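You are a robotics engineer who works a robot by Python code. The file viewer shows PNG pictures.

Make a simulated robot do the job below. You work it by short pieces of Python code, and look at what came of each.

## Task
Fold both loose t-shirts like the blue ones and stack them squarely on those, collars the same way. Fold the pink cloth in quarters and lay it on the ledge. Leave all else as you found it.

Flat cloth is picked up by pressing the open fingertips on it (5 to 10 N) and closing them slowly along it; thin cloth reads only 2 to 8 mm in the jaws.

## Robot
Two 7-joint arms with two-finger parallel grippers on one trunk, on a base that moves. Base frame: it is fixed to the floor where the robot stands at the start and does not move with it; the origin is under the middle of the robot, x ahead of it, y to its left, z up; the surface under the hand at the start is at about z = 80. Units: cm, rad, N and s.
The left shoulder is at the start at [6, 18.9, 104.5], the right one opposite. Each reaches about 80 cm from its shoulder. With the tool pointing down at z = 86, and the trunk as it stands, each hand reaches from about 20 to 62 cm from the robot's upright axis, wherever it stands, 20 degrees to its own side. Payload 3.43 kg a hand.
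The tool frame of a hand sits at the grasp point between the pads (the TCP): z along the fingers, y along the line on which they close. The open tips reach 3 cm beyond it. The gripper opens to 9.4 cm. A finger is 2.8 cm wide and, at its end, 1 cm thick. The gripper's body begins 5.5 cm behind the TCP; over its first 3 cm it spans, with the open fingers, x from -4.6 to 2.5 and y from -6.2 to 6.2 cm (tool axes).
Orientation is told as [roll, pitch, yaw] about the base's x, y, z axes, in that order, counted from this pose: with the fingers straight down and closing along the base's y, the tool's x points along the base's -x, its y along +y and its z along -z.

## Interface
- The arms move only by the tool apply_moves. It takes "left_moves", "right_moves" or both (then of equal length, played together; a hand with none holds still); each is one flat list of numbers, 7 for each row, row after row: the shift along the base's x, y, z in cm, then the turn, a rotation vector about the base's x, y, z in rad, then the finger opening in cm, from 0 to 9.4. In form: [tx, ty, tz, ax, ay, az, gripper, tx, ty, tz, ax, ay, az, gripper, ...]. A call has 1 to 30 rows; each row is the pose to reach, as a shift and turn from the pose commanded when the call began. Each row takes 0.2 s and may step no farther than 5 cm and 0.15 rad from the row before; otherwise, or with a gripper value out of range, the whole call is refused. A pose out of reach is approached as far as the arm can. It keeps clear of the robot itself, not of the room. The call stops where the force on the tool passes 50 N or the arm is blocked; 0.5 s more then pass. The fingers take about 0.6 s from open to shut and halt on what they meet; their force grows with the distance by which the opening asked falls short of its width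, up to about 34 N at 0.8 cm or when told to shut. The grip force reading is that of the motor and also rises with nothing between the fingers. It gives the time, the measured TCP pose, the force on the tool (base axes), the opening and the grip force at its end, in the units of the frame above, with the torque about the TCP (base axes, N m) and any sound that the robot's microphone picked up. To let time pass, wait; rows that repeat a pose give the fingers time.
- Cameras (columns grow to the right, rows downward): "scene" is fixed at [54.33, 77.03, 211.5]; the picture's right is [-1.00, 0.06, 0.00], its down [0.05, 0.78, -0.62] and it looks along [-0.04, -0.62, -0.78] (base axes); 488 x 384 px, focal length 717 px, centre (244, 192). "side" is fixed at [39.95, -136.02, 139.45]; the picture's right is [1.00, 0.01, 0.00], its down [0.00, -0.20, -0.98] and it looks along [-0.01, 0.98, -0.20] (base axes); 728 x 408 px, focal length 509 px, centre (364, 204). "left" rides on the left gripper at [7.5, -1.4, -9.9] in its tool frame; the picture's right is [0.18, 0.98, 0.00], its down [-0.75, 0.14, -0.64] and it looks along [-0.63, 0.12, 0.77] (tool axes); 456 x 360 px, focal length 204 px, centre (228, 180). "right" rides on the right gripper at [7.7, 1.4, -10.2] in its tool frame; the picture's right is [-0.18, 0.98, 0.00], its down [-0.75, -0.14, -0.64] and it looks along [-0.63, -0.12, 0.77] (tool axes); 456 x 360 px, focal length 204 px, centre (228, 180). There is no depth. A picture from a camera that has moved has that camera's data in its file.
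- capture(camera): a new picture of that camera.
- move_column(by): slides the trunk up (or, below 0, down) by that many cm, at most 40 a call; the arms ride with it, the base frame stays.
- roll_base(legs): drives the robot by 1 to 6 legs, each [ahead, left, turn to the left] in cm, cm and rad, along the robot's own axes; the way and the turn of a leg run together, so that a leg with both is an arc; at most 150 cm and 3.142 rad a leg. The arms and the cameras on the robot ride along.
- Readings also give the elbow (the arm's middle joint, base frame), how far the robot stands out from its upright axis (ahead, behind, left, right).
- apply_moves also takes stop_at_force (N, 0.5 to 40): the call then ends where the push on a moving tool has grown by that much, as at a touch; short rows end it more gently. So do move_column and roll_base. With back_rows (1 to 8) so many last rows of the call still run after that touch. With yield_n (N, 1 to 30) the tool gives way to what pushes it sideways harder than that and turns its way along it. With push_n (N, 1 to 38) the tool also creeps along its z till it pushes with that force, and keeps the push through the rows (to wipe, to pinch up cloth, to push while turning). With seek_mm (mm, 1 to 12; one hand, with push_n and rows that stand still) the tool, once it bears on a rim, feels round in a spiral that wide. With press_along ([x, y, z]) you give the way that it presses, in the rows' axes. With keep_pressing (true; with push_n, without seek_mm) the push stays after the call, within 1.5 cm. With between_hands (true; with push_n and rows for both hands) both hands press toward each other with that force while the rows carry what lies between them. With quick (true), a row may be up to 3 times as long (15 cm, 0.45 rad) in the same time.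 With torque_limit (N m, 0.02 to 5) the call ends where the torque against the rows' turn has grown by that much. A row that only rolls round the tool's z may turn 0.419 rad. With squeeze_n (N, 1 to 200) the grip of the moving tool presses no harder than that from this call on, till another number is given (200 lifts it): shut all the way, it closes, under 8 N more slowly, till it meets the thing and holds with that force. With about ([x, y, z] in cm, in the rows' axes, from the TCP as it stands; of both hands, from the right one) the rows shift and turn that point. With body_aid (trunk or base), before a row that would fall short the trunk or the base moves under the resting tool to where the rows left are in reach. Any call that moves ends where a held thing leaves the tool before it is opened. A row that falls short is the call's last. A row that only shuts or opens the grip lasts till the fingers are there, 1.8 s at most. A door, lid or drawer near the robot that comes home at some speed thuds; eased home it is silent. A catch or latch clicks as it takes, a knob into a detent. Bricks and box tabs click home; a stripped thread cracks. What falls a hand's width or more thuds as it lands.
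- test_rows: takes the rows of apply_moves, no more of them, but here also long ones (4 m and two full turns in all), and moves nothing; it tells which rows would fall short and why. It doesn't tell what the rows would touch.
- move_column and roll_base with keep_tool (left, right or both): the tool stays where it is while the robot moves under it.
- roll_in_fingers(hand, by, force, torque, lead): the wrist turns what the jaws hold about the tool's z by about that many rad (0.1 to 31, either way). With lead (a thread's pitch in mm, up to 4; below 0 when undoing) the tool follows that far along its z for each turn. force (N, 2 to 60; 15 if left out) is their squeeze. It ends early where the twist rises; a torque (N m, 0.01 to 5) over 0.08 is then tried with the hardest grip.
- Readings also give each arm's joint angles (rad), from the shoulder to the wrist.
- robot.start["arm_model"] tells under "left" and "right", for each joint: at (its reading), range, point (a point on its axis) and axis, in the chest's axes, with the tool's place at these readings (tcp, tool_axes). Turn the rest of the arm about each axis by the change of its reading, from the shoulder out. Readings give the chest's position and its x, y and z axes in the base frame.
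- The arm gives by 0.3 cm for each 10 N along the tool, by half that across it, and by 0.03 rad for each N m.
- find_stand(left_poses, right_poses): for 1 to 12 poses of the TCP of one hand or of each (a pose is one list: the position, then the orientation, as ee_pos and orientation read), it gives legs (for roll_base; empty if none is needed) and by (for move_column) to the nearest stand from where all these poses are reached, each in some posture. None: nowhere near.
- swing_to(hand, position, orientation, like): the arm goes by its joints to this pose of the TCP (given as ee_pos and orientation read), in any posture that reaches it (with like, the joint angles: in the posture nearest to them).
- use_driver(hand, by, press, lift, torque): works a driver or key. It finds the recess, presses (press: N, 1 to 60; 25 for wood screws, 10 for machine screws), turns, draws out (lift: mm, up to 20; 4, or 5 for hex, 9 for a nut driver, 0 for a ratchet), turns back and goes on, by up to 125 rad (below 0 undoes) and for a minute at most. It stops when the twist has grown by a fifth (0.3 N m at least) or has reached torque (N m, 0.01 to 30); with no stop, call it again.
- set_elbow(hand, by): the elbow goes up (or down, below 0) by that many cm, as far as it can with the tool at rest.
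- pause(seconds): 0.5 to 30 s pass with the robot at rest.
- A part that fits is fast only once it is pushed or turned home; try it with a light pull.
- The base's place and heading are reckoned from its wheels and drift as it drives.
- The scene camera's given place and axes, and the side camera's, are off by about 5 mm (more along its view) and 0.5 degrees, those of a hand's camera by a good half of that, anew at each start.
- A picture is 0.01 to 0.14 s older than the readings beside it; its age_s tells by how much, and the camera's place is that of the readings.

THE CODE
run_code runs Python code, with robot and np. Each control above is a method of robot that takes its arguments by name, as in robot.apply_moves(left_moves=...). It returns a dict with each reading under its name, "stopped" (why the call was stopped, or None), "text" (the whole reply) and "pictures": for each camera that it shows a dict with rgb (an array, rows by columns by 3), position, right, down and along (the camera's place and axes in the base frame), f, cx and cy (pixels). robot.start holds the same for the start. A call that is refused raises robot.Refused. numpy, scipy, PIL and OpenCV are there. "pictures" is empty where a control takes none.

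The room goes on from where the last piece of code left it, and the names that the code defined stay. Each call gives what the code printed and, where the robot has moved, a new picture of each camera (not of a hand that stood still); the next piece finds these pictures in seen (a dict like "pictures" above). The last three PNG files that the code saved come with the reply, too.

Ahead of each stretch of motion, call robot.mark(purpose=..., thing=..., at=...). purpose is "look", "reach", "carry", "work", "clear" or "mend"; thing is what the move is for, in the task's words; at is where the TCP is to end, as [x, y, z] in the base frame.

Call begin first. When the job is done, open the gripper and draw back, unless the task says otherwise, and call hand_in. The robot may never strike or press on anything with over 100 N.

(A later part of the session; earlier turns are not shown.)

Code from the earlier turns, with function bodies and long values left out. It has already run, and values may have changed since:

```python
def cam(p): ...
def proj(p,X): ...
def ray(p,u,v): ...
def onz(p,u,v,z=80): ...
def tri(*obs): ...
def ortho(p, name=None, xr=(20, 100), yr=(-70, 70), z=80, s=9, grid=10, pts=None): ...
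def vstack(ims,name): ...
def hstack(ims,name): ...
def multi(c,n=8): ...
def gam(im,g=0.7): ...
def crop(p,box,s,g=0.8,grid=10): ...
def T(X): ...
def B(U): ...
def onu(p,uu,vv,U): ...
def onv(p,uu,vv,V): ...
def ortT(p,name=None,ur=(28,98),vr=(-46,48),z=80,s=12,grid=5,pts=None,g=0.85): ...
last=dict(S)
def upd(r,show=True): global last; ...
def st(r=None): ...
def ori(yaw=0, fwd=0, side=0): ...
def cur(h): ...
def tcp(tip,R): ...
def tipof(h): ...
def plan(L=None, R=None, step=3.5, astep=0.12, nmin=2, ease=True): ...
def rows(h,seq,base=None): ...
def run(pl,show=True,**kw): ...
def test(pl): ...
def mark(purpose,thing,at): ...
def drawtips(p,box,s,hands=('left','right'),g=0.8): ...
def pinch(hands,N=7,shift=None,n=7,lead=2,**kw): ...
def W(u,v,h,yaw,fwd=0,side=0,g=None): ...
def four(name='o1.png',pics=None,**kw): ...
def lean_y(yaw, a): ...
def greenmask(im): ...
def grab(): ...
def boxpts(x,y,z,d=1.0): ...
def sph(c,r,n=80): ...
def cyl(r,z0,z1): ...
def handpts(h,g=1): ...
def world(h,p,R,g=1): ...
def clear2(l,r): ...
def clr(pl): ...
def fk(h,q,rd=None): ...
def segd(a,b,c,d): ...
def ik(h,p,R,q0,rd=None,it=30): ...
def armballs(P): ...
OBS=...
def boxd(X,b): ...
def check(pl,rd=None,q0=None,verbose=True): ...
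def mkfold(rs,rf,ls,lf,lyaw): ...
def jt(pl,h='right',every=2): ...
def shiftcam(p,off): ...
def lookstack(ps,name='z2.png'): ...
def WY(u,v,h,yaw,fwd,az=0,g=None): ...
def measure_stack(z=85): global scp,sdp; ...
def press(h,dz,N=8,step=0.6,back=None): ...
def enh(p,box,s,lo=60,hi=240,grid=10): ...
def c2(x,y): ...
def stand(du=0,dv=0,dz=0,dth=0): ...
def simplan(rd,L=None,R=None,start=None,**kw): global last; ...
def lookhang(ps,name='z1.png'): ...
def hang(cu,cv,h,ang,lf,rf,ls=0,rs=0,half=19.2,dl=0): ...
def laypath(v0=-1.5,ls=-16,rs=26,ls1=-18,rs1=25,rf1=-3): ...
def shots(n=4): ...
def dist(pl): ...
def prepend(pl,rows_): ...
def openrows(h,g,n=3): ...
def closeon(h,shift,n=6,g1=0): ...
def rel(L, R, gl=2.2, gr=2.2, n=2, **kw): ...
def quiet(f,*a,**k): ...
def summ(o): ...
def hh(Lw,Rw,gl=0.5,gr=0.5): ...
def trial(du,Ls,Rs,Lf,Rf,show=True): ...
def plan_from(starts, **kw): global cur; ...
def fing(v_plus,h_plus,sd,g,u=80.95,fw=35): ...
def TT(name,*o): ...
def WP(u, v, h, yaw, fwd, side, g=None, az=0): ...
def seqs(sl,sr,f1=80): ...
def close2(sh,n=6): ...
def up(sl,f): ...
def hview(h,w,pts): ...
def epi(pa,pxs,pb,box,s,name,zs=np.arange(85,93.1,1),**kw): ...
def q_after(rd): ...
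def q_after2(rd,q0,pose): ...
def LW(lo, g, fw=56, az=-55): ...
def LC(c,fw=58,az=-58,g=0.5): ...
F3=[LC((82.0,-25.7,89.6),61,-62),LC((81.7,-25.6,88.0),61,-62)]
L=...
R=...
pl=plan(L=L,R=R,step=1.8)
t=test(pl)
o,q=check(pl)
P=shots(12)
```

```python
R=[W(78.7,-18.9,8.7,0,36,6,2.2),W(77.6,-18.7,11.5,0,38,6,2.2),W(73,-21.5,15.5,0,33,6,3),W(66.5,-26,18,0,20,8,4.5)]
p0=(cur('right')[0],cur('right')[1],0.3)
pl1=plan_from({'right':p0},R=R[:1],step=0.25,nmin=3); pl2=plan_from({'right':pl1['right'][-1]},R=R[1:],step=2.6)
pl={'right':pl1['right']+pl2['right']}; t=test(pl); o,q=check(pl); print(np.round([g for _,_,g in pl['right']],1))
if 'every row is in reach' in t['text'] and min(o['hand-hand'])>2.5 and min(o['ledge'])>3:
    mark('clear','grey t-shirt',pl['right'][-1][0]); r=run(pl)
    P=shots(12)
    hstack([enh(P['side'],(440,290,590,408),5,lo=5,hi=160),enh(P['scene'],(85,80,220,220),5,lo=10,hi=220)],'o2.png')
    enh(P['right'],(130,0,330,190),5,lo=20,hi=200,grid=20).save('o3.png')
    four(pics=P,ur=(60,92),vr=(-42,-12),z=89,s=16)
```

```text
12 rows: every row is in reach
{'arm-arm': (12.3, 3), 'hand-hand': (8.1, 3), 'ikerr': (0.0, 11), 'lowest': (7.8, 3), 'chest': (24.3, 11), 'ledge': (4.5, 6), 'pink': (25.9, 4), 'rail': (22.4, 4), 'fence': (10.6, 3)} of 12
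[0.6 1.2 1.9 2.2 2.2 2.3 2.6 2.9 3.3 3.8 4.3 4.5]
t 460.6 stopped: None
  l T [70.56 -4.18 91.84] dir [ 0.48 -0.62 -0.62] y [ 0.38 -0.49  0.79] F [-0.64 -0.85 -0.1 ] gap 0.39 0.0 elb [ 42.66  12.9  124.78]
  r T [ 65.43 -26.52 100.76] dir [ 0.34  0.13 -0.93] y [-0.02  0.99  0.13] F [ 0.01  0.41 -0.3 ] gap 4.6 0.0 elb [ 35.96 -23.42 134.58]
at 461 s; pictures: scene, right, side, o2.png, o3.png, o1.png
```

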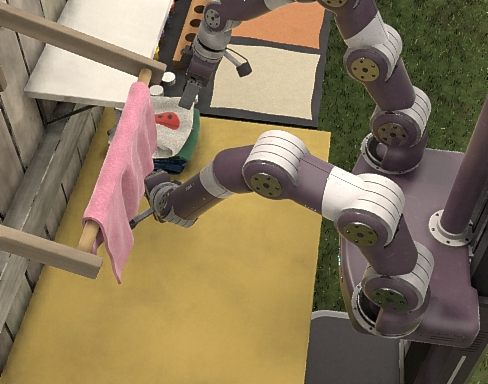

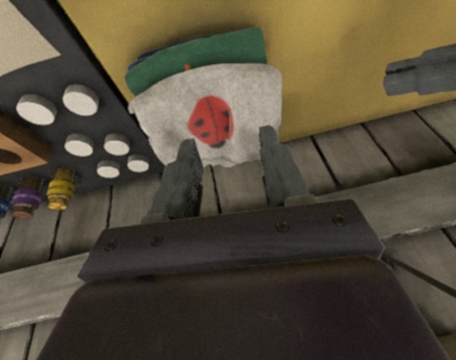

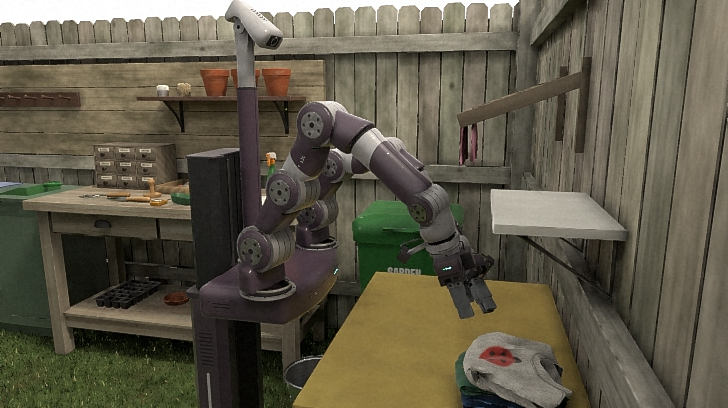

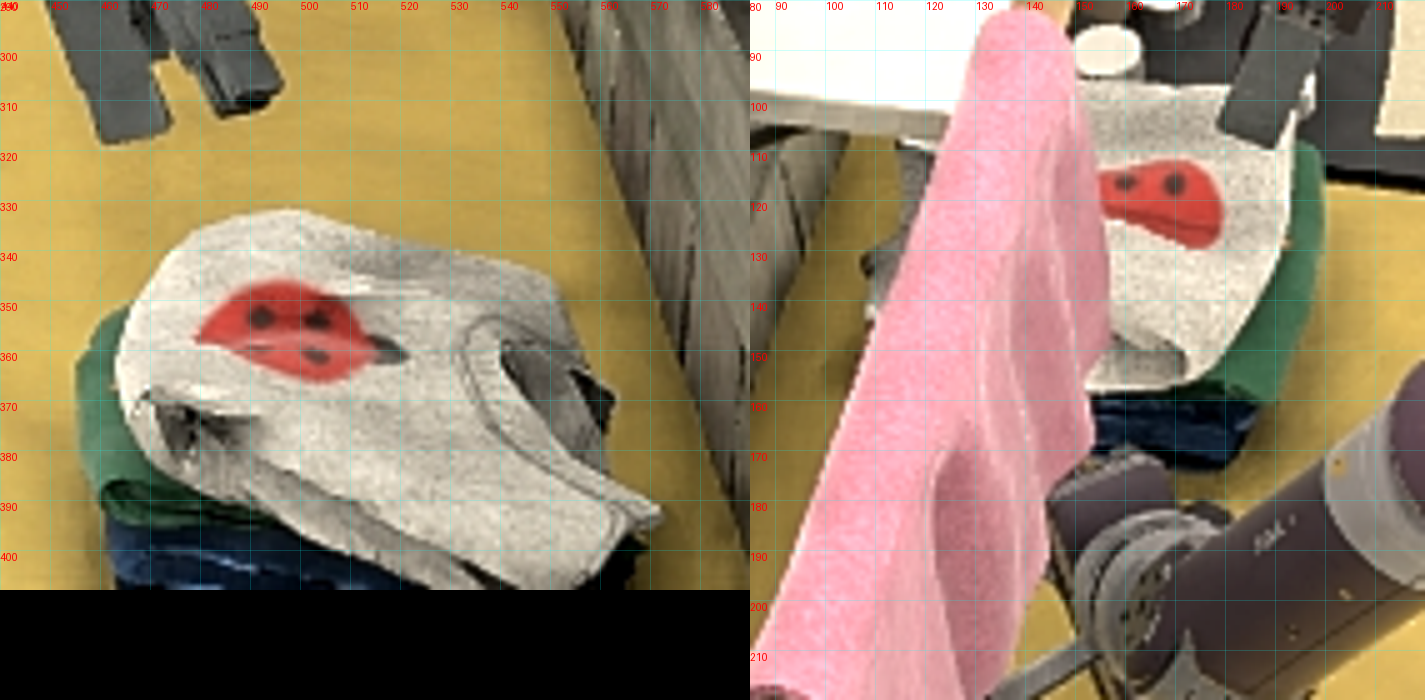

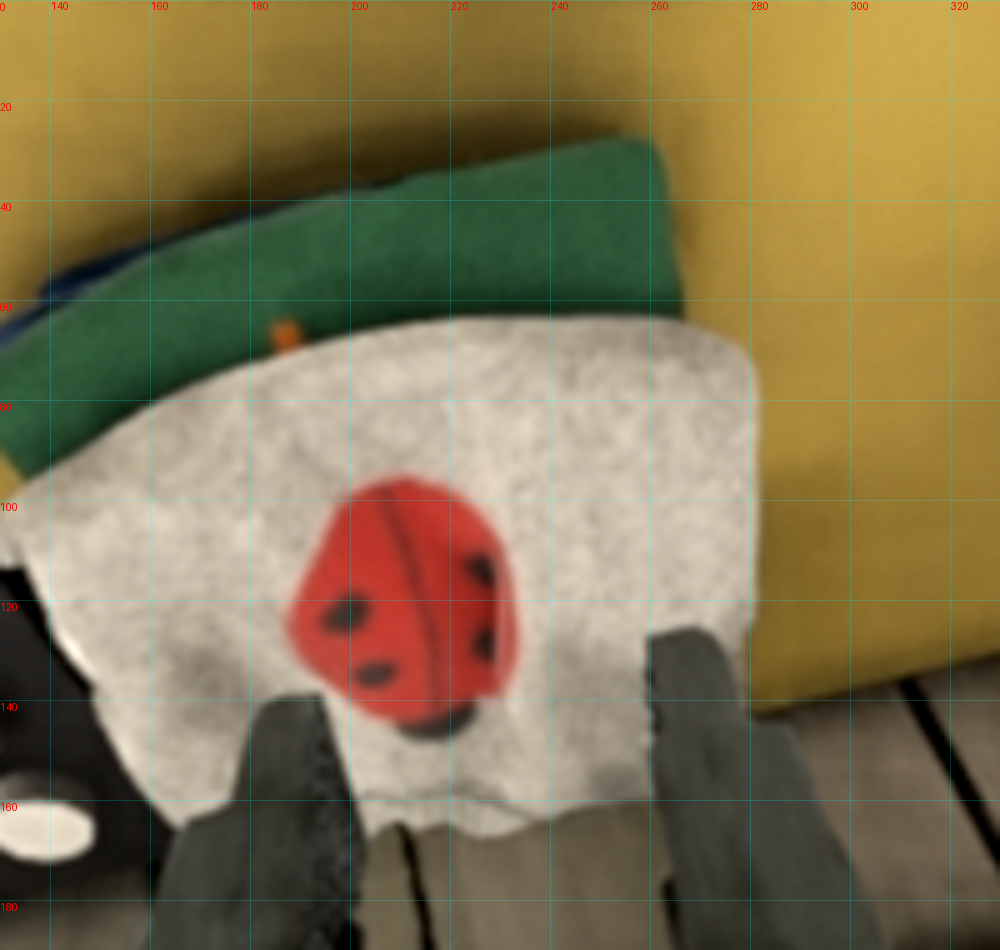

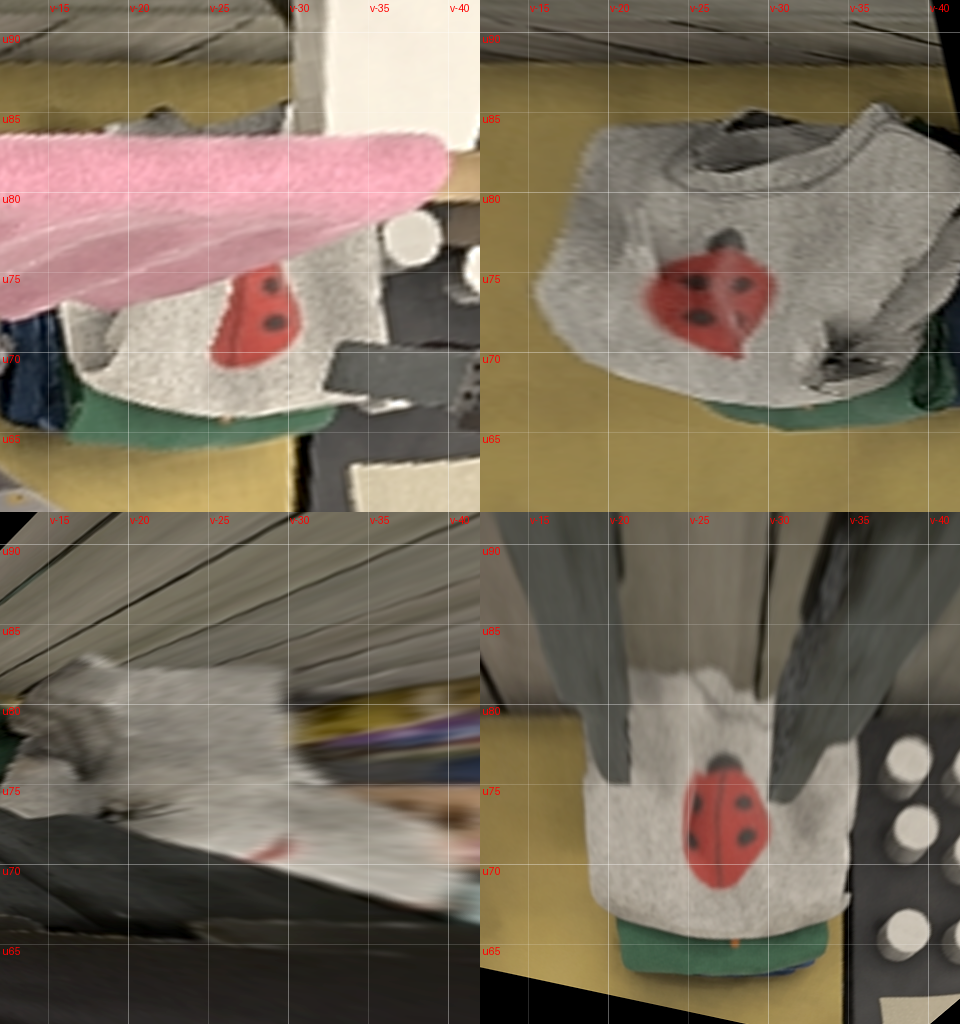

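```python
S,Sd,Rc,Lc=P['scene'],P['side'],P['right'],P['left']; Pbefore=P
TT('spot -v',(Rc,199,122),(S,169.5,116.7),(Sd,492,359.5)); TT('spot +v',(Rc,226,114),(Sd,492,353.5))
TT('+v fold corner',(Rc,279,72),(S,177,153))
print([onv(Sd,497,332,V).round(1) for V in (-20,-22)])
R=[W(69.8,-26.6,14.5,0,20,4,9.3),W(72.3,-26.6,12.6,0,20,2,9.3)]
pl=plan(R=R,step=2); t=test(pl); o,q=check(pl)
pl2=plan(R=R+[W(72.3,-26.6,7,0,20,2,9.3)],step=2); t2=test(pl2); check(pl2)
if 'every row is in reach' in t2['text'] and min(o['ledge'])>3:
    mark('work','grey t-shirt',pl2['right'][-1][0]); r=run(pl,show=False); r=press('right',5.5,7,0.7)
    P=shots(8)
    hstack([enh(P['side'],(440,290,590,408),5,lo=5,hi=160),enh(P['scene'],(85,80,220,220),5,lo=10,hi=220)],'o2.png')
```

```text
spot -v [ 71.8 -28.8  89.2] [0.36, 0.21, 0.24]
spot +v [ 72.  -25.3  88.6] [0.2, 0.2]
+v fold corner [ 68.1 -18.9  88.2] [0.2, 0.2]
[array([ 73.1, -20. ,  91.1]), array([ 73., -22.,  92.])]
5 rows: right hand would fall short: row 4, 5 (row 4: joint 5 at its end (1 is at the shoulder); short by 1.5 cm and 0.017 rad; another posture of the arm reaches the last pose; with body_aid the robot looks for a place from which the rows are in reach)
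{'arm-arm': (20.8, 4), 'hand-hand': (13.5, 4), 'ikerr': (0.7, 4), 'lowest': (12.0, 4), 'chest': (24.6, 0), 'ledge': (1.6, 4), 'pink': (31.7, 4), 'rail': (26.6, 4), 'fence': (16.8, 4)} of 5
8 rows: right hand would fall short: row 4, 5, 6, 7 (row 4: joint 5 at its end (1 is at the shoulder); short by 1.4 cm and 0.017 rad; another posture of the arm reaches the last pose; with body_aid the robot looks for a place from which the rows are in reach)
{'arm-arm': (19.0, 7), 'hand-hand': (13.4, 4), 'ikerr': (0.6, 4), 'lowest': (6.4, 7), 'chest': (24.6, 0), 'ledge': (1.8, 4), 'pink': (31.2, 7), 'rail': (26.2, 7), 'fence': (16.8, 4)} of 8
at 461 s; pictures: scene, side
```

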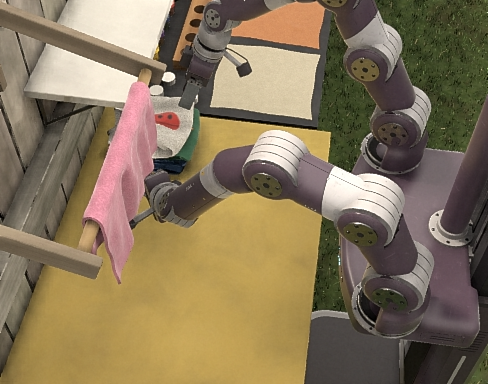

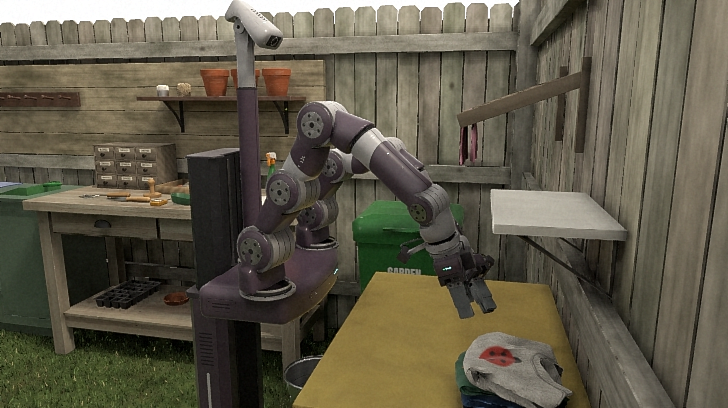

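```python
R=[W(70.5,-26.6,15,0,27,5,9.3),W(73.3,-26.6,13.0,0,31,3,9.3)]
pl=plan(R=R,step=2); o,q=check(pl)
pl2=plan(R=R+[W(73.3,-26.6,7.5,0,31,3,9.3)],step=2); t2=test(pl2); o2,_=check(pl2)
if 'every row is in reach' in t2['text'] and min(o2['ledge'])>3:
    mark('work','grey t-shirt',pl2['right'][-1][0]); r=run(pl,show=False); r=press('right',5.2,6,0.7)
    P=shots(8)
    hstack([enh(P['side'],(440,290,590,408),5,lo=5,hi=160),enh(P['scene'],(85,80,220,220),5,lo=10,hi=220)],'o2.png')
```

```text
{'arm-arm': (20.4, 5), 'hand-hand': (13.5, 5), 'ikerr': (0.0, 0), 'lowest': (12.1, 5), 'chest': (24.4, 0), 'ledge': (4.9, 5), 'pink': (31.9, 5), 'rail': (27.0, 5), 'fence': (15.9, 5)} of 6
8 rows: every row is in reach
{'arm-arm': (19.2, 7), 'hand-hand': (13.5, 5), 'ikerr': (0.0, 0), 'lowest': (6.6, 7), 'chest': (24.5, 0), 'ledge': (4.8, 3), 'pink': (31.9, 4), 'rail': (26.9, 7), 'fence': (15.9, 4)} of 8
t 464.7 stopped: None
  l T [70.54 -4.18 91.85] dir [ 0.48 -0.62 -0.62] y [ 0.38 -0.49  0.79] F [-0.54 -0.83 -0.1 ] gap 0.39 0.1 elb [ 42.66  12.9  124.78]
  r T [ 71.71 -26.74  90.57] dir [ 0.52  0.05 -0.85] y [-0.02  1.    0.05] F [-0.17  0.78  0.9 ] gap 9.28 0.1 elb [ 43.17 -24.12 128.68]
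tip [ 73.26 -26.58  88.01]
at 469 s; pictures: scene, right, side, o2.png
```

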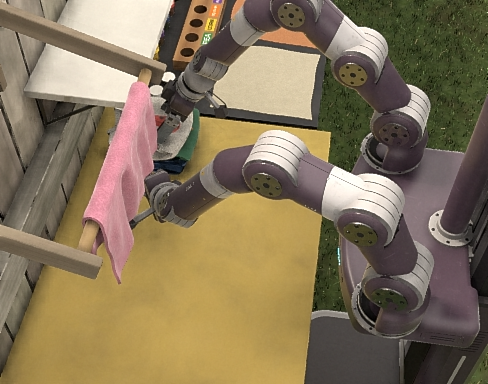

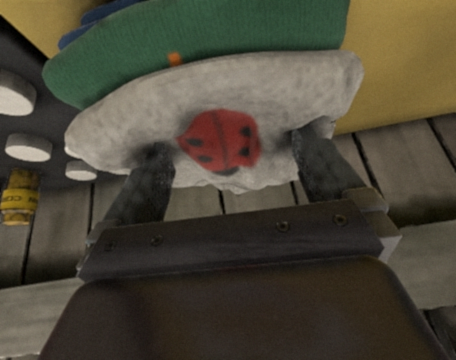

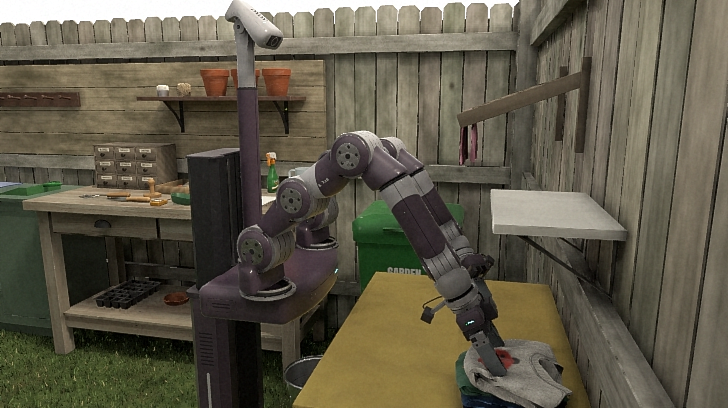

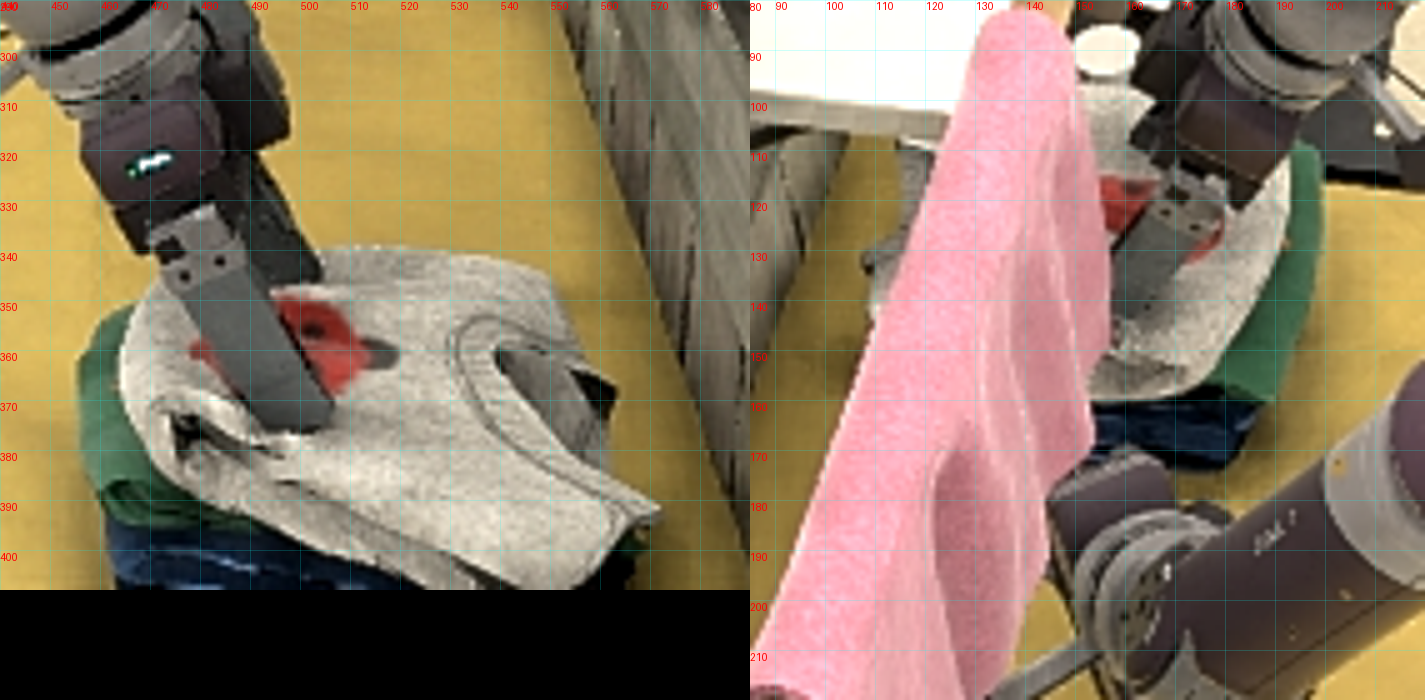

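```python
r=press('right',1.4,4,0.5)
P=shots(16)
hstack([enh(P['scene'],(60,55,180,295),4,lo=40,hi=255,grid=10),enh(P['side'],(445,110,495,175),13,lo=5,hi=200,grid=5)],'o1.png')
```

```text
t 472.1 stopped: stopped in row 3 (right hand): the force on the tool changed by as much as was asked; the commanded pose now lies on the row's line, as far along as the tool got
  l T [70.54 -4.18 91.85] dir [ 0.48 -0.62 -0.62] y [ 0.38 -0.49  0.79] F [-0.48 -1.12 -0.2 ] gap 0.39 0.1 elb [ 42.77  12.79 124.92]
  r T [ 71.75 -26.68  89.51] dir [ 0.52  0.05 -0.85] y [-0.02  1.    0.05] F [-0.36  0.74  3.9 ] gap 9.28 0.1 elb [ 43.81 -24.29 128.11]
tip [ 73.31 -26.52  86.95]
at 479 s; pictures: scene, right, side, o1.png
```

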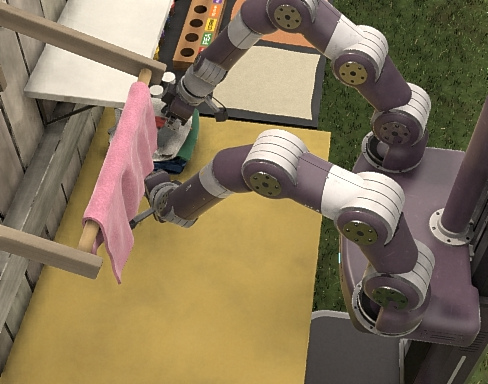

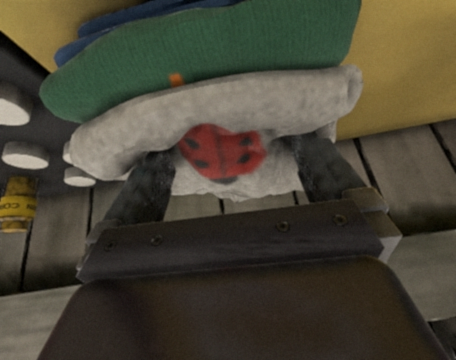

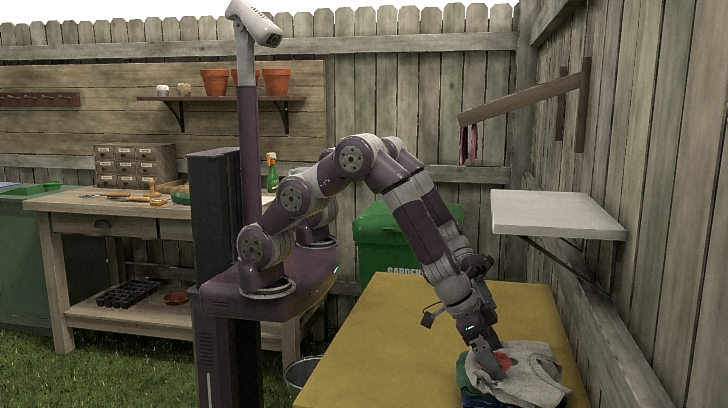

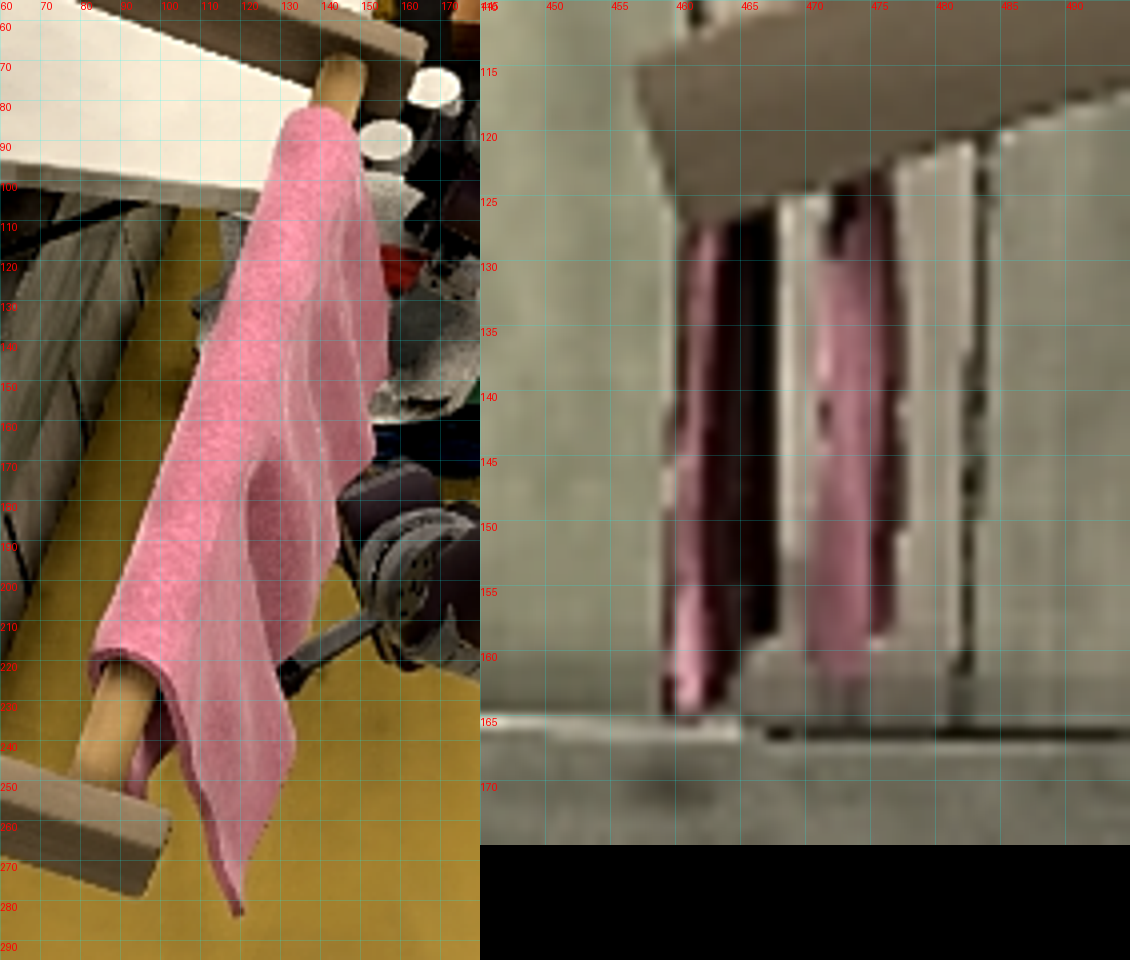

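```python
S,Sd=P['scene'],P['side']
for px in [(460,159),(463,159),(466,159)]: TT('+v front corner',(S,119.5,284),(Sd,*px))
for px in [(459.5,165),(462,165)]:
    TT('-v front corner a',(S,156,148),(Sd,*px)); TT('-v front corner b',(S,153.5,168),(Sd,*px))
for px in [(156,148),(153.5,168),(144,178),(144,192),(130,222),(134,242),(119.5,284)]:
    print(px,[T(onz(S,*px,z)).round(1).tolist() for z in (119,120)])
print('rail edges',[T(onz(S,*px,136)).round(1).tolist() for px in [(91,218),(138,82)]])
print(np.round(last['left_joint angles'],2),np.round(last['right_joint angles'],2))
```

```text
+v front corner [ 62.4  36.1 121.1] [0.22, 0.22]
+v front corner [ 62.8  36.  121. ] [0.23, 0.23]
+v front corner [ 63.3  35.9 120.9] [0.67, 0.67]
-v front corner a [ 62.9  10.2 122.4] [0.03, 0.03]
-v front corner b [ 62.7  14.2 121.9] [0.18, 0.18]
-v front corner a [ 63.3  10.2 122.4] [0.34, 0.34]
-v front corner b [ 63.   14.1 121.9] [0.5, 0.5]
(156, 148) [[63.9, 7.2, 119.0], [63.6, 8.1, 120.0]]
(153.5, 168) [[63.3, 11.8, 119.0], [63.0, 12.6, 120.0]]
(144, 178) [[64.4, 14.2, 119.0], [64.1, 15.0, 120.0]]
(144, 192) [[63.7, 17.1, 119.0], [63.4, 17.9, 120.0]]
(130, 222) [[64.5, 23.4, 119.0], [64.2, 24.1, 120.0]]
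(134, 242) [[62.9, 27.1, 119.0], [62.6, 27.8, 120.0]]
(119.5, 284) [[63.2, 34.9, 119.0], [62.9, 35.5, 120.0]]
rail edges [[64.5, 35.4, 136.0], [64.7, 9.1, 136.0]]
[-0.24  0.48  0.65  1.41 -1.25 -0.54 -0.83] [ 0.2   0.7   0.08  1.8  -1.76 -0.16  1.6 ]
at 479 s; pictures: none, as the robot has not moved
```

```python
OBS_all=dict(OBS); OBS.pop('pink',None)
OBS['rail']=((63.3,3,133.5),(67,42,137.5)); OBS['brR']=((61.5,2.5,132),(92,6,152)); OBS['brL']=((61.5,38.5,132),(92,42.5,152)); OBS['stack']=((65,-38,80),(87,-18,92))
Lp=[LC((68,-3,92),50,-45,2),WP(62,6,16,-90,55,-20,4)]
Rp=[W(72.5,-26.5,12,0,33,4,9.3),W(66,-24,17,15,38,5,6),WP(58,-17,20,60,55,8,4)]
Lp=[Lp[0]]+[WP(65,1,14,-100,52,-28,3)]+Lp[1:]
plc=plan(L=Lp,R=Rp,step=3.5); test(plc); o,q1=check(plc); print(q1['left'].round(2),q1['right'].round(2))
def seqP(f=140,u0=43,vl=27,vr=3.5):
    L=[WP(55,30,27,-90,100,0,4),WP(59.5,34.5,37.5,-90,f-5,0,4),WP(62.6,34.5,43,-90,f,0,4),WP(54,33,40,-90,110,0,.5),WP(45,30,35,-90,70,0,.5),WP(43,vl,31,-90,50,0,.5),WP(48,vl,24,-90,45,0,.5),WP(u0+14,vl,15,-90,35,0,.5),WP(u0+8,vl,11,-90,25,0,.5),WP(u0+2,vl,1.5,-90,35,0,.5)]
    R=[WP(55,7,27,90,100,0,4),WP(59.5,11.7,38.5,90,f-5,0,4),WP(62.9,11.7,44,90,f,0,4),WP(54,10,40,90,110,0,.5),WP(45,6.5,35,90,70,0,.5),WP(43,vr,31,90,50,0,.5),WP(48,vr,24,90,45,0,.5),WP(u0+14,vr,15,90,35,0,.5),WP(u0+8,vr,11,90,25,0,.5),WP(u0+2,vr,1.5,90,35,0,.5)]
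    return L,R
for du,dv,dz in [(-8.5,18.7,0),(-10.5,18.7,0),(-8.5,15,0),(-8.5,18.7,6),(-8.5,18.7,-5)]:
    rd=stand(du,dv,dz); L,R=seqP(); print(du,dv,dz)
    for k in (3,5,10):
        o,q=simplan(rd,L[:k],R[:k],start=q1); print('     ',q['left'].round(2),q['right'].round(2))
```

```text
13 rows: every row is in reach
{'arm-arm': (19.9, 0), 'hand-hand': (14.3, 0), 'ikerr': (0.0, 12), 'lowest': (7.5, 0), 'chest': (13.2, 11), 'ledge': (6.9, 1), 'rail': (14.8, 0), 'fence': (16.0, 0), 'brR': (13.3, 0), 'brL': (26.9, 0), 'stack': (0.0, 0)} of 13
[-0.18 -0.3   1.06  1.93 -0.39 -0.56 -1.13] [ 0.04 -0.31  0.63  2.37 -0.34 -0.53 -0.77]
-8.5 18.7 0
{'arm-arm': (13.8, 12), 'hand-hand': (13.2, 16), 'ikerr': (0.0, 1), 'lowest': (15.1, 0), 'chest': (6.9, 6), 'ledge': (14.9, 16), 'rail': (7.9, 16), 'fence': (25.3, 16), 'brR': (7.4, 16), 'brL': (7.5, 16), 'stack': (23.4, 0)} of 17
      [-0.07  0.03  1.22  1.25  0.04 -1.8  -1.61] [-0.34  0.22  0.91  1.39  0.22 -1.85 -1.77]
{'arm-arm': (8.5, 25), 'hand-hand': (13.2, 15), 'ikerr': (3.2, 25), 'lowest': (15.2, 0), 'chest': (6.8, 6), 'ledge': (14.9, 15), 'rail': (8.0, 15), 'fence': (25.3, 15), 'brR': (7.4, 15), 'brL': (7.5, 15), 'stack': (23.5, 0)} of 27
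      [-0.65 -0.31 -0.01  2.57  1.37 -0.68 -2.58] [-0.67 -0.31 -0.01  2.57  1.38 -0.71 -2.58]
{'arm-arm': (8.4, 24), 'hand-hand': (13.2, 13), 'ikerr': (3.4, 24), 'lowest': (0.9, 40), 'chest': (6.2, 40), 'ledge': (15.0, 15), 'rail': (8.0, 15), 'fence': (25.5, 15), 'brR': (7.5, 15), 'brL': (7.6, 15), 'stack': (21.7, 34)} of 41
      [-0.47  0.64  0.19  2.5   0.38 -0.78 -1.45] [-0.22 -0.31  1.39  1.84  0.32 -0.41 -1.69]
-10.5 18.7 0
{'arm-arm': (13.8, 12), 'hand-hand': (13.2, 16), 'ikerr': (0.0, 1), 'lowest': (15.1, 0), 'chest': (8.2, 6), 'ledge': (14.9, 16), 'rail': (7.9, 16), 'fence': (25.3, 16), 'brR': (7.4, 16), 'brL': (7.5, 16), 'stack': (24.5, 0)} of 17
      [-0.07  0.1   1.2   1.16  0.04 -1.76 -1.61] [-0.32  0.28  0.89  1.31  0.21 -1.8  -1.77]
{'arm-arm': (11.7, 26), 'hand-hand': (13.2, 15), 'ikerr': (1.8, 25), 'lowest': (15.2, 0), 'chest': (8.2, 6), 'ledge': (14.9, 15), 'rail': (8.0, 15), 'fence': (25.3, 15), 'brR': (7.4, 15), 'brL': (7.5, 15), 'stack': (24.5, 0)} of 27
      [-0.53 -0.31  0.01  2.57  1.16 -0.58 -2.44] [-0.56 -0.31  0.02  2.57  1.19 -0.6  -2.45]
{'arm-arm': (11.7, 25), 'hand-hand': (13.2, 13), 'ikerr': (1.9, 24), 'lowest': (0.9, 40), 'chest': (8.1, 40), 'ledge': (15.0, 15), 'rail': (8.0, 15), 'fence': (25.5, 15), 'brR': (7.5, 15), 'brL': (7.6, 15), 'stack': (21.7, 34)} of 41
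      [-0.43  0.65  0.17  2.44  0.37 -0.72 -1.49] [-0.2   0.56  0.32  2.43  0.17 -0.77 -1.53]
-8.5 15 0
{'arm-arm': (13.8, 13), 'hand-hand': (13.2, 16), 'ikerr': (0.0, 1), 'lowest': (15.1, 0), 'chest': (6.9, 6), 'ledge': (14.9, 16), 'rail': (7.9, 16), 'fence': (25.3, 16), 'brR': (7.4, 16), 'brL': (7.5, 16), 'stack': (21.3, 0)} of 17
      [ 0.03  0.03  1.21  1.26 -0.02 -1.81 -1.55] [-0.42  0.29  0.84  1.38  0.28 -1.85 -1.83]
{'arm-arm': (10.9, 26), 'hand-hand': (13.2, 15), 'ikerr': (4.7, 25), 'lowest': (15.2, 0), 'chest': (6.8, 6), 'ledge': (14.9, 15), 'rail': (8.0, 15), 'fence': (25.3, 15), 'brR': (7.4, 15), 'brL': (7.5, 15), 'stack': (21.3, 0)} of 27
      [-0.39 -0.31 -0.07  2.57  1.34 -0.45 -2.69] [-0.81 -0.31  0.03  2.57  1.38 -0.8  -2.5 ]
{'arm-arm': (10.5, 27), 'hand-hand': (13.2, 13), 'ikerr': (4.9, 24), 'lowest': (0.9, 40), 'chest': (6.2, 40), 'ledge': (15.0, 15), 'rail': (8.0, 15), 'fence': (25.5, 15), 'brR': (7.5, 15), 'brL': (7.6, 15), 'stack': (21.3, 0)} of 41
      [-0.31 -0.31  1.41  1.81  0.47 -0.39 -1.75] [-0.39  0.62  0.21  2.52  0.31 -0.81 -1.46]
-8.5 18.7 6
{'arm-arm': (13.8, 12), 'hand-hand': (13.2, 16), 'ikerr': (0.0, 1), 'lowest': (15.9, 12), 'chest': (4.8, 6), 'ledge': (14.9, 16), 'rail': (7.9, 16), 'fence': (25.3, 16), 'brR': (7.4, 16), 'brL': (7.5, 16), 'stack': (26.8, 0)} of 17
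      [-0.07  0.13  1.4   1.04  0.05 -1.87 -1.61] [-0.34  0.31  1.09  1.21  0.23 -1.93 -1.75]
{'arm-arm': (9.2, 26), 'hand-hand': (13.2, 15), 'ikerr': (2.7, 26), 'lowest': (15.9, 11), 'chest': (4.9, 6), 'ledge': (14.9, 15), 'rail': (8.0, 15), 'fence': (25.3, 15), 'brR': (7.4, 15), 'brL': (7.5, 15), 'stack': (26.8, 0)} of 27
      [-0.65 -0.31  0.35  2.57  0.97 -0.86 -2.07] [-0.68 -0.31  0.35  2.57  1.   -0.87 -2.08]
{'arm-arm': (9.2, 25), 'hand-hand': (13.2, 11), 'ikerr': (3.2, 27), 'lowest': (0.9, 40), 'chest': (4.8, 6), 'ledge': (15.0, 15), 'rail': (8.0, 15), 'fence': (25.5, 15), 'brR': (7.5, 15), 'brL': (7.6, 15), 'stack': (21.7, 34)} of 41
      [-0.47  0.06  1.38  1.65  0.5  -0.57 -1.61] [-0.22  0.23  1.15  1.88  0.19 -0.73 -1.53]
-8.5 18.7 -5
{'arm-arm': (13.8, 12), 'hand-hand': (13.2, 16), 'ikerr': (0.0, 1), 'lowest': (10.6, 0), 'chest': (9.6, 6), 'ledge': (14.9, 16), 'rail': (7.9, 16), 'fence': (25.3, 16), 'brR': (7.4, 16), 'brL': (7.5, 16), 'stack': (21.5, 0)} of 17
      [-0.07  0.02  0.99  1.43  0.04 -1.74 -1.61] [-0.34  0.18  0.76  1.5   0.22 -1.76 -1.79]
{'arm-arm': (10.5, 24), 'hand-hand': (13.2, 15), 'ikerr': (2.7, 24), 'lowest': (10.6, 0), 'chest': (9.6, 6), 'ledge': (14.9, 15), 'rail': (8.0, 15), 'fence': (25.3, 15), 'brR': (7.4, 15), 'brL': (7.5, 15), 'stack': (21.6, 0)} of 27
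      [-0.61 -0.31 -0.27  2.57  1.68 -0.6  -3.  ] [-0.64 -0.31 -0.26  2.57  1.68 -0.63 -2.99]
{'arm-arm': (9.2, 27), 'hand-hand': (13.2, 13), 'ikerr': (5.0, 28), 'lowest': (0.9, 40), 'chest': (8.4, 40), 'ledge': (15.0, 15), 'rail': (8.0, 15), 'fence': (25.5, 15), 'brR': (7.5, 15), 'brL': (7.6, 15), 'stack': (21.6, 0)} of 41
      [-0.47  0.45  0.13  2.57  0.47 -0.61 -1.57] [-0.22 -0.31  1.11  2.06  0.39 -0.34 -1.76]
at 479 s; pictures: scene, side
```

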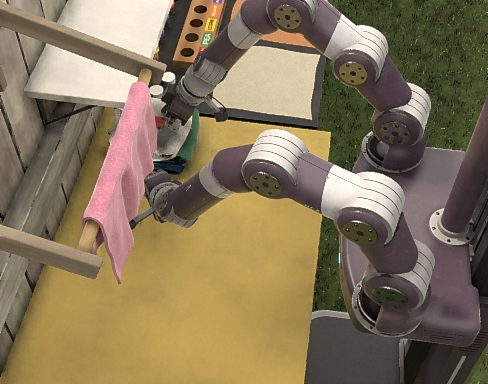

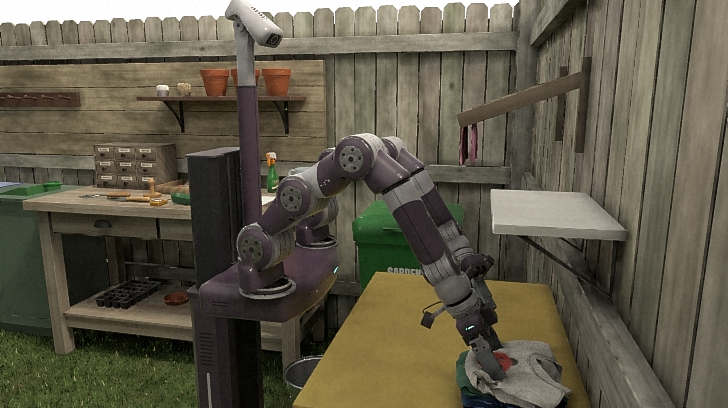

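```python
def seqP(f=140,u1=57,vl=27,vr=3.5):
    L=[WP(56,30,27,-90,100,0,4),WP(59.5,34.5,37.5,-90,f-5,0,4),WP(62.6,34.5,43,-90,f,0,4),WP(57,33.5,38,-90,112,0,.5),WP(54,31,33,-90,82,0,.5),WP(u1-2,vl,30,-90,55,0,.5),WP(u1-8,vl,21,-90,35,0,.5),WP(u1-14,vl,14,-90,20,0,.5),WP(u1-9,vl,10.5,-90,12,0,.5),WP(u1-2,vl,1.5,-90,5,0,.5)]
    R=[WP(56,7,27,90,100,0,4),WP(59.5,11.7,38.5,90,f-5,0,4),WP(62.9,11.7,44,90,f,0,4),WP(57,10.3,38,90,112,0,.5),WP(54,7.5,33,90,82,0,.5),WP(u1-2,vr,30,90,55,0,.5),WP(u1-8,vr,21,90,35,0,.5),WP(u1-14,vr,14,90,20,0,.5),WP(u1-9,vr,10.5,90,12,0,.5),WP(u1-2,vr,1.5,90,5,0,.5)]
    return L,R
for du,dv,dz in [(-8.5,18.7,0),(-8.5,15.7,0),(-10.5,17,0),(-10.5,17,4)]:
    rd=stand(du,dv,dz); L,R=seqP(); print(du,dv,dz)
    for k in (5,6,8,10):
        o,q=quiet(simplan,rd,L[:k],R[:k],start=q1); print('   ',k,round(max(o['ikerr']),1),round(min(o['arm-arm']),1),round(min(o['chest']),1),q['left'].round(2),q['right'].round(2))
```

```text
-8.5 18.7 0
    5 0.0 13.8 7.6 [-0.31 -0.31  0.53  2.34  0.39 -0.88 -1.79] [-0.42 -0.31  0.56  2.3   0.55 -0.9  -1.87]
    6 0.0 13.8 7.6 [-0.4  -0.04  0.06  2.27  1.35 -0.33 -2.68] [-0.18 -0.12  0.12  2.3   0.98 -0.18 -2.44]
    8 3.8 13.6 7.6 [-0.43  0.35 -0.34  2.57  1.83 -0.17 -3.  ] [-0.19  0.11  0.04  2.57  1.61 -0.07 -3.  ]
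    10 5.0 13.8 7.6 [-0.25  0.83 -0.09  2.12  1.67 -0.04 -3.  ] [-0.1   0.8  -0.06  2.13  1.53 -0.01 -3.  ]
-8.5 15.7 0
    5 0.0 13.8 7.6 [-0.16 -0.31  0.5   2.38  0.2  -0.87 -1.68] [-0.54 -0.31  0.62  2.21  0.71 -0.92 -1.96]
    6 0.0 13.8 7.6 [-0.28 -0.05  0.02  2.33  1.17 -0.25 -2.57] [-0.3  -0.12  0.15  2.25  1.26 -0.26 -2.65]
    8 4.6 12.9 7.6 [-0.3   0.32 -0.33  2.57  1.71 -0.11 -3.  ] [-0.32  0.32 -0.33  2.57  1.73 -0.12 -3.  ]
    10 4.8 13.8 7.6 [-0.17  0.82 -0.09  2.14  1.6  -0.02 -3.  ] [-0.18  0.82 -0.09  2.14  1.61 -0.02 -3.  ]
-10.5 17 0
    5 0.0 13.8 9.1 [-0.2  -0.31  0.59  2.25  0.27 -0.84 -1.72] [-0.45 -0.31  0.67  2.14  0.61 -0.87 -1.93]
    6 0.0 13.8 9.1 [-0.31 -0.01  0.07  2.22  1.26 -0.26 -2.65] [-0.23 -0.08  0.16  2.19  1.16 -0.21 -2.59]
    8 3.8 13.8 9.1 [-0.33  0.37 -0.33  2.57  1.74 -0.13 -3.  ] [-0.24  0.36 -0.33  2.57  1.66 -0.09 -3.  ]
    10 5.5 13.8 9.1 [-0.2   0.97 -0.33  2.2   1.62 -0.03 -3.  ] [-0.14  0.95 -0.31  2.2   1.57 -0.01 -3.  ]
-10.5 17 4
    5 0.0 13.8 7.9 [-0.2  -0.31  0.8   2.17  0.24 -0.96 -1.68] [-0.45 -0.29  0.83  2.08  0.55 -0.97 -1.84]
    6 0.0 13.8 7.9 [-0.31 -0.09  0.37  2.13  0.9  -0.32 -2.27] [-0.23 -0.17  0.48  2.08  0.79 -0.27 -2.21]
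    8 0.1 13.8 7.9 [-0.32  0.43 -0.21  2.56  1.73 -0.11 -3.  ] [-0.24  0.38 -0.13  2.55  1.65 -0.08 -3.  ]
    10 4.5 13.8 7.9 [-0.19  1.08 -0.35  2.14  1.62 -0.02 -3.  ] [-0.14  0.94 -0.09  2.02  1.57 -0.01 -3.  ]
at 479 s; pictures: none, as the robot has not moved
```

```python
def shiftW(ws,du,dv,dz=0): return [(w[0]-np.array([du,dv,dz]),w[1],w[2]) for w in ws]
def tw(L,R,step=9,astep=0.35):
    pl=plan(L=L,R=R,step=step,astep=astep,ease=False); return test(pl)
for du,dv,dz in [(-8.5,18.7,0),(-10.5,17,0),(-10.5,17,4)]:
    L,R=seqP(); print(du,dv,dz); tw(Lp+shiftW(L,du,dv,dz),Rp+shiftW(R,du,dv,dz))
```

```text
-8.5 18.7 0
18 rows: left hand would fall short: row 15, 16, 17, 18 (row 15: joint 7 at its end (1 is at the shoulder); short by 5.4 cm and 0.192 rad; another posture of the arm reaches the last pose; with body_aid the robot looks for a place from which the rows are in reach)
right hand would fall short: row 15, 16, 17, 18 (row 15: joint 4, 7 at its end (1 is at the shoulder); short by 4.7 cm and 0.175 rad; another posture of the arm reaches the last pose; with body_aid the robot looks for a place from which the rows are in reach)
-10.5 17 0
18 rows: left hand would fall short: row 15, 16, 17, 18 (row 15: joint 7 at its end (1 is at the shoulder); short by 7.0 cm and 0.227 rad; another posture of the arm reaches the last pose; with body_aid the robot looks for a place from which the rows are in reach)
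right hand would fall short: row 15, 16, 17, 18 (row 15: joint 7 at its end (1 is at the shoulder); short by 6.3 cm and 0.227 rad; another posture of the arm reaches the last pose; with body_aid the robot looks for a place from which the rows are in reach)
-10.5 17 4
18 rows: left hand would fall short: row 17, 18 (row 17: joint 4, 7 at its end (1 is at the shoulder); short by 8.9 cm and 0.175 rad; another posture of the arm reaches the last pose; with body_aid the robot looks for a place from which the rows are in reach)
right hand would fall short: row 17, 18 (row 17: joint 4, 7 at its end (1 is at the shoulder); short by 8.3 cm and 0.157 rad; another posture of the arm reaches the last pose; with body_aid the robot looks for a place from which the rows are in reach)
at 479 s; pictures: scene, side
```

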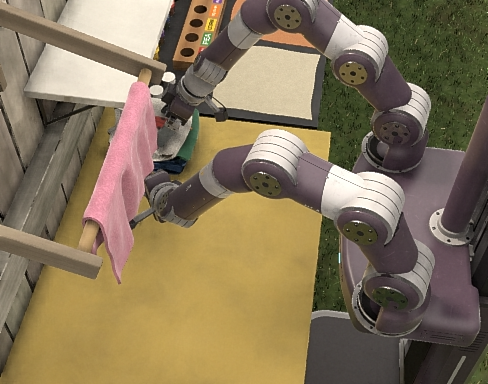

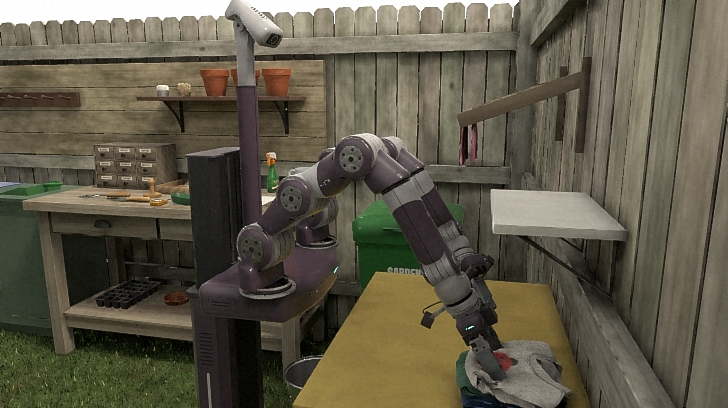

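```python
def seqP(f=140,u0=49,vl=25,vr=1.5):
    L=[WP(56,30,27,-90,100,0,4),WP(59.5,34.5,37.5,-90,f-5,0,4),WP(62.6,34.5,43,-90,f,0,4),WP(57,33.5,39,-90,115,0,.5),WP(51,30,34,-90,88,0,.5),WP(u0-1,vl,31,-90,72,0,.5),WP(u0+6,vl,21,-90,65,0,.5),WP(u0+14,vl,14,-90,62,0,.5),WP(u0+8,vl,9.5,-90,58,0,.5),WP(u0+2,vl,2,-90,55,0,.5)]
    R=[WP(56,7,27,90,100,0,4),WP(59.5,11.7,38.5,90,f-5,0,4),WP(62.9,11.7,44,90,f,0,4),WP(57,10.3,39,90,115,0,.5),WP(51,6.5,34,90,88,0,.5),WP(u0-1,vr,31,90,72,0,.5),WP(u0+6,vr,21,90,65,0,.5),WP(u0+14,vr,14,90,62,0,.5),WP(u0+8,vr,9.5,90,58,0,.5),WP(u0+2,vr,2,90,55,0,.5)]
    return L,R
for du,dv,dz in [(-12.5,16,0),(-14.5,16,0),(-14.5,14,0),(-14.5,14,-4)]:
    rd=stand(du,dv,dz); L,R=seqP(); print(du,dv,dz); tw(Lp+shiftW(L,du,dv,dz),Rp+shiftW(R,du,dv,dz))
    for k in (3,6,8,10):
        o,q=quiet(simplan,rd,L[:k],R[:k],start=q1); print('   ',k,round(max(o['ikerr']),1),round(min(o['arm-arm']),1),round(min(o['chest']),1),round(min(o['lowest']),1),q['left'].round(2),q['right'].round(2))
```

```text
-12.5 16 0
18 rows: every row is in reach
    3 0.0 13.8 10.4 15.1 [ 0.    0.16  1.2   1.04 -0.   -1.71 -1.57] [-0.36  0.4   0.81  1.22  0.24 -1.76 -1.81]
    6 0.0 13.8 10.4 15.2 [-0.48 -0.28  0.4   2.38  0.73 -0.71 -2.01] [-0.28 -0.31  0.36  2.45  0.45 -0.65 -1.85]
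    8 0.0 13.8 10.4 13.0 [-0.26  0.39  0.57  1.75  0.38 -0.67 -1.75] [-0.14  0.4   0.52  1.83  0.21 -0.69 -1.66]
    10 0.0 13.0 10.0 1.1 [-0.37  0.45  0.82  1.91  0.36 -1.   -1.55] [-0.21  0.48  0.78  1.99  0.2  -1.06 -1.55]
-14.5 16 0
18 rows: every row is in reach
    3 0.0 13.8 11.5 15.1 [ 0.    0.23  1.18  0.94 -0.   -1.65 -1.57] [-0.35  0.47  0.76  1.15  0.22 -1.71 -1.81]
    6 0.0 13.8 11.5 15.2 [-0.44 -0.28  0.48  2.27  0.7  -0.67 -2.01] [-0.25 -0.31  0.45  2.33  0.42 -0.62 -1.84]
    8 0.0 13.8 11.5 13.0 [-0.25  0.4   0.61  1.63  0.39 -0.61 -1.78] [-0.14  0.4   0.58  1.7   0.21 -0.62 -1.68]
    10 0.0 13.8 11.5 1.1 [-0.35  0.43  0.87  1.8   0.35 -0.92 -1.59] [-0.19  0.45  0.83  1.88  0.19 -0.97 -1.57]
-14.5 14 0
18 rows: every row is in reach
    3 0.0 13.8 11.5 15.1 [ 0.05  0.24  1.17  0.94 -0.04 -1.65 -1.53] [-0.39  0.5   0.73  1.14  0.25 -1.71 -1.84]
    6 0.0 13.8 11.5 15.2 [-0.35 -0.3   0.47  2.3   0.57 -0.65 -1.93] [-0.34 -0.31  0.48  2.3   0.57 -0.64 -1.94]
    8 0.0 13.8 11.5 13.0 [-0.2   0.41  0.58  1.67  0.3  -0.62 -1.73] [-0.19  0.39  0.61  1.66  0.3  -0.61 -1.73]
    10 0.0 13.8 11.5 1.1 [-0.27  0.45  0.84  1.85  0.27 -0.95 -1.57] [-0.27  0.42  0.87  1.83  0.27 -0.94 -1.58]
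-14.5 14 -4
18 rows: every row is in reach
    3 0.0 13.8 12.8 11.5 [ 0.05  0.19  1.06  1.05 -0.04 -1.6  -1.53] [-0.39  0.45  0.66  1.19  0.25 -1.63 -1.86]
    6 0.0 13.8 12.8 11.6 [-0.35 -0.29  0.28  2.33  0.7  -0.53 -2.09] [-0.34 -0.31  0.31  2.31  0.71 -0.52 -2.1 ]
    8 0.0 13.8 12.8 11.5 [-0.2   0.37  0.45  1.76  0.34 -0.54 -1.77] [-0.19  0.34  0.5   1.73  0.34 -0.53 -1.78]
    10 0.0 13.8 12.1 1.1 [-0.27  0.37  0.71  1.99  0.29 -0.89 -1.59] [-0.27  0.33  0.77  1.96  0.29 -0.88 -1.6 ]
at 479 s; pictures: scene, side
```

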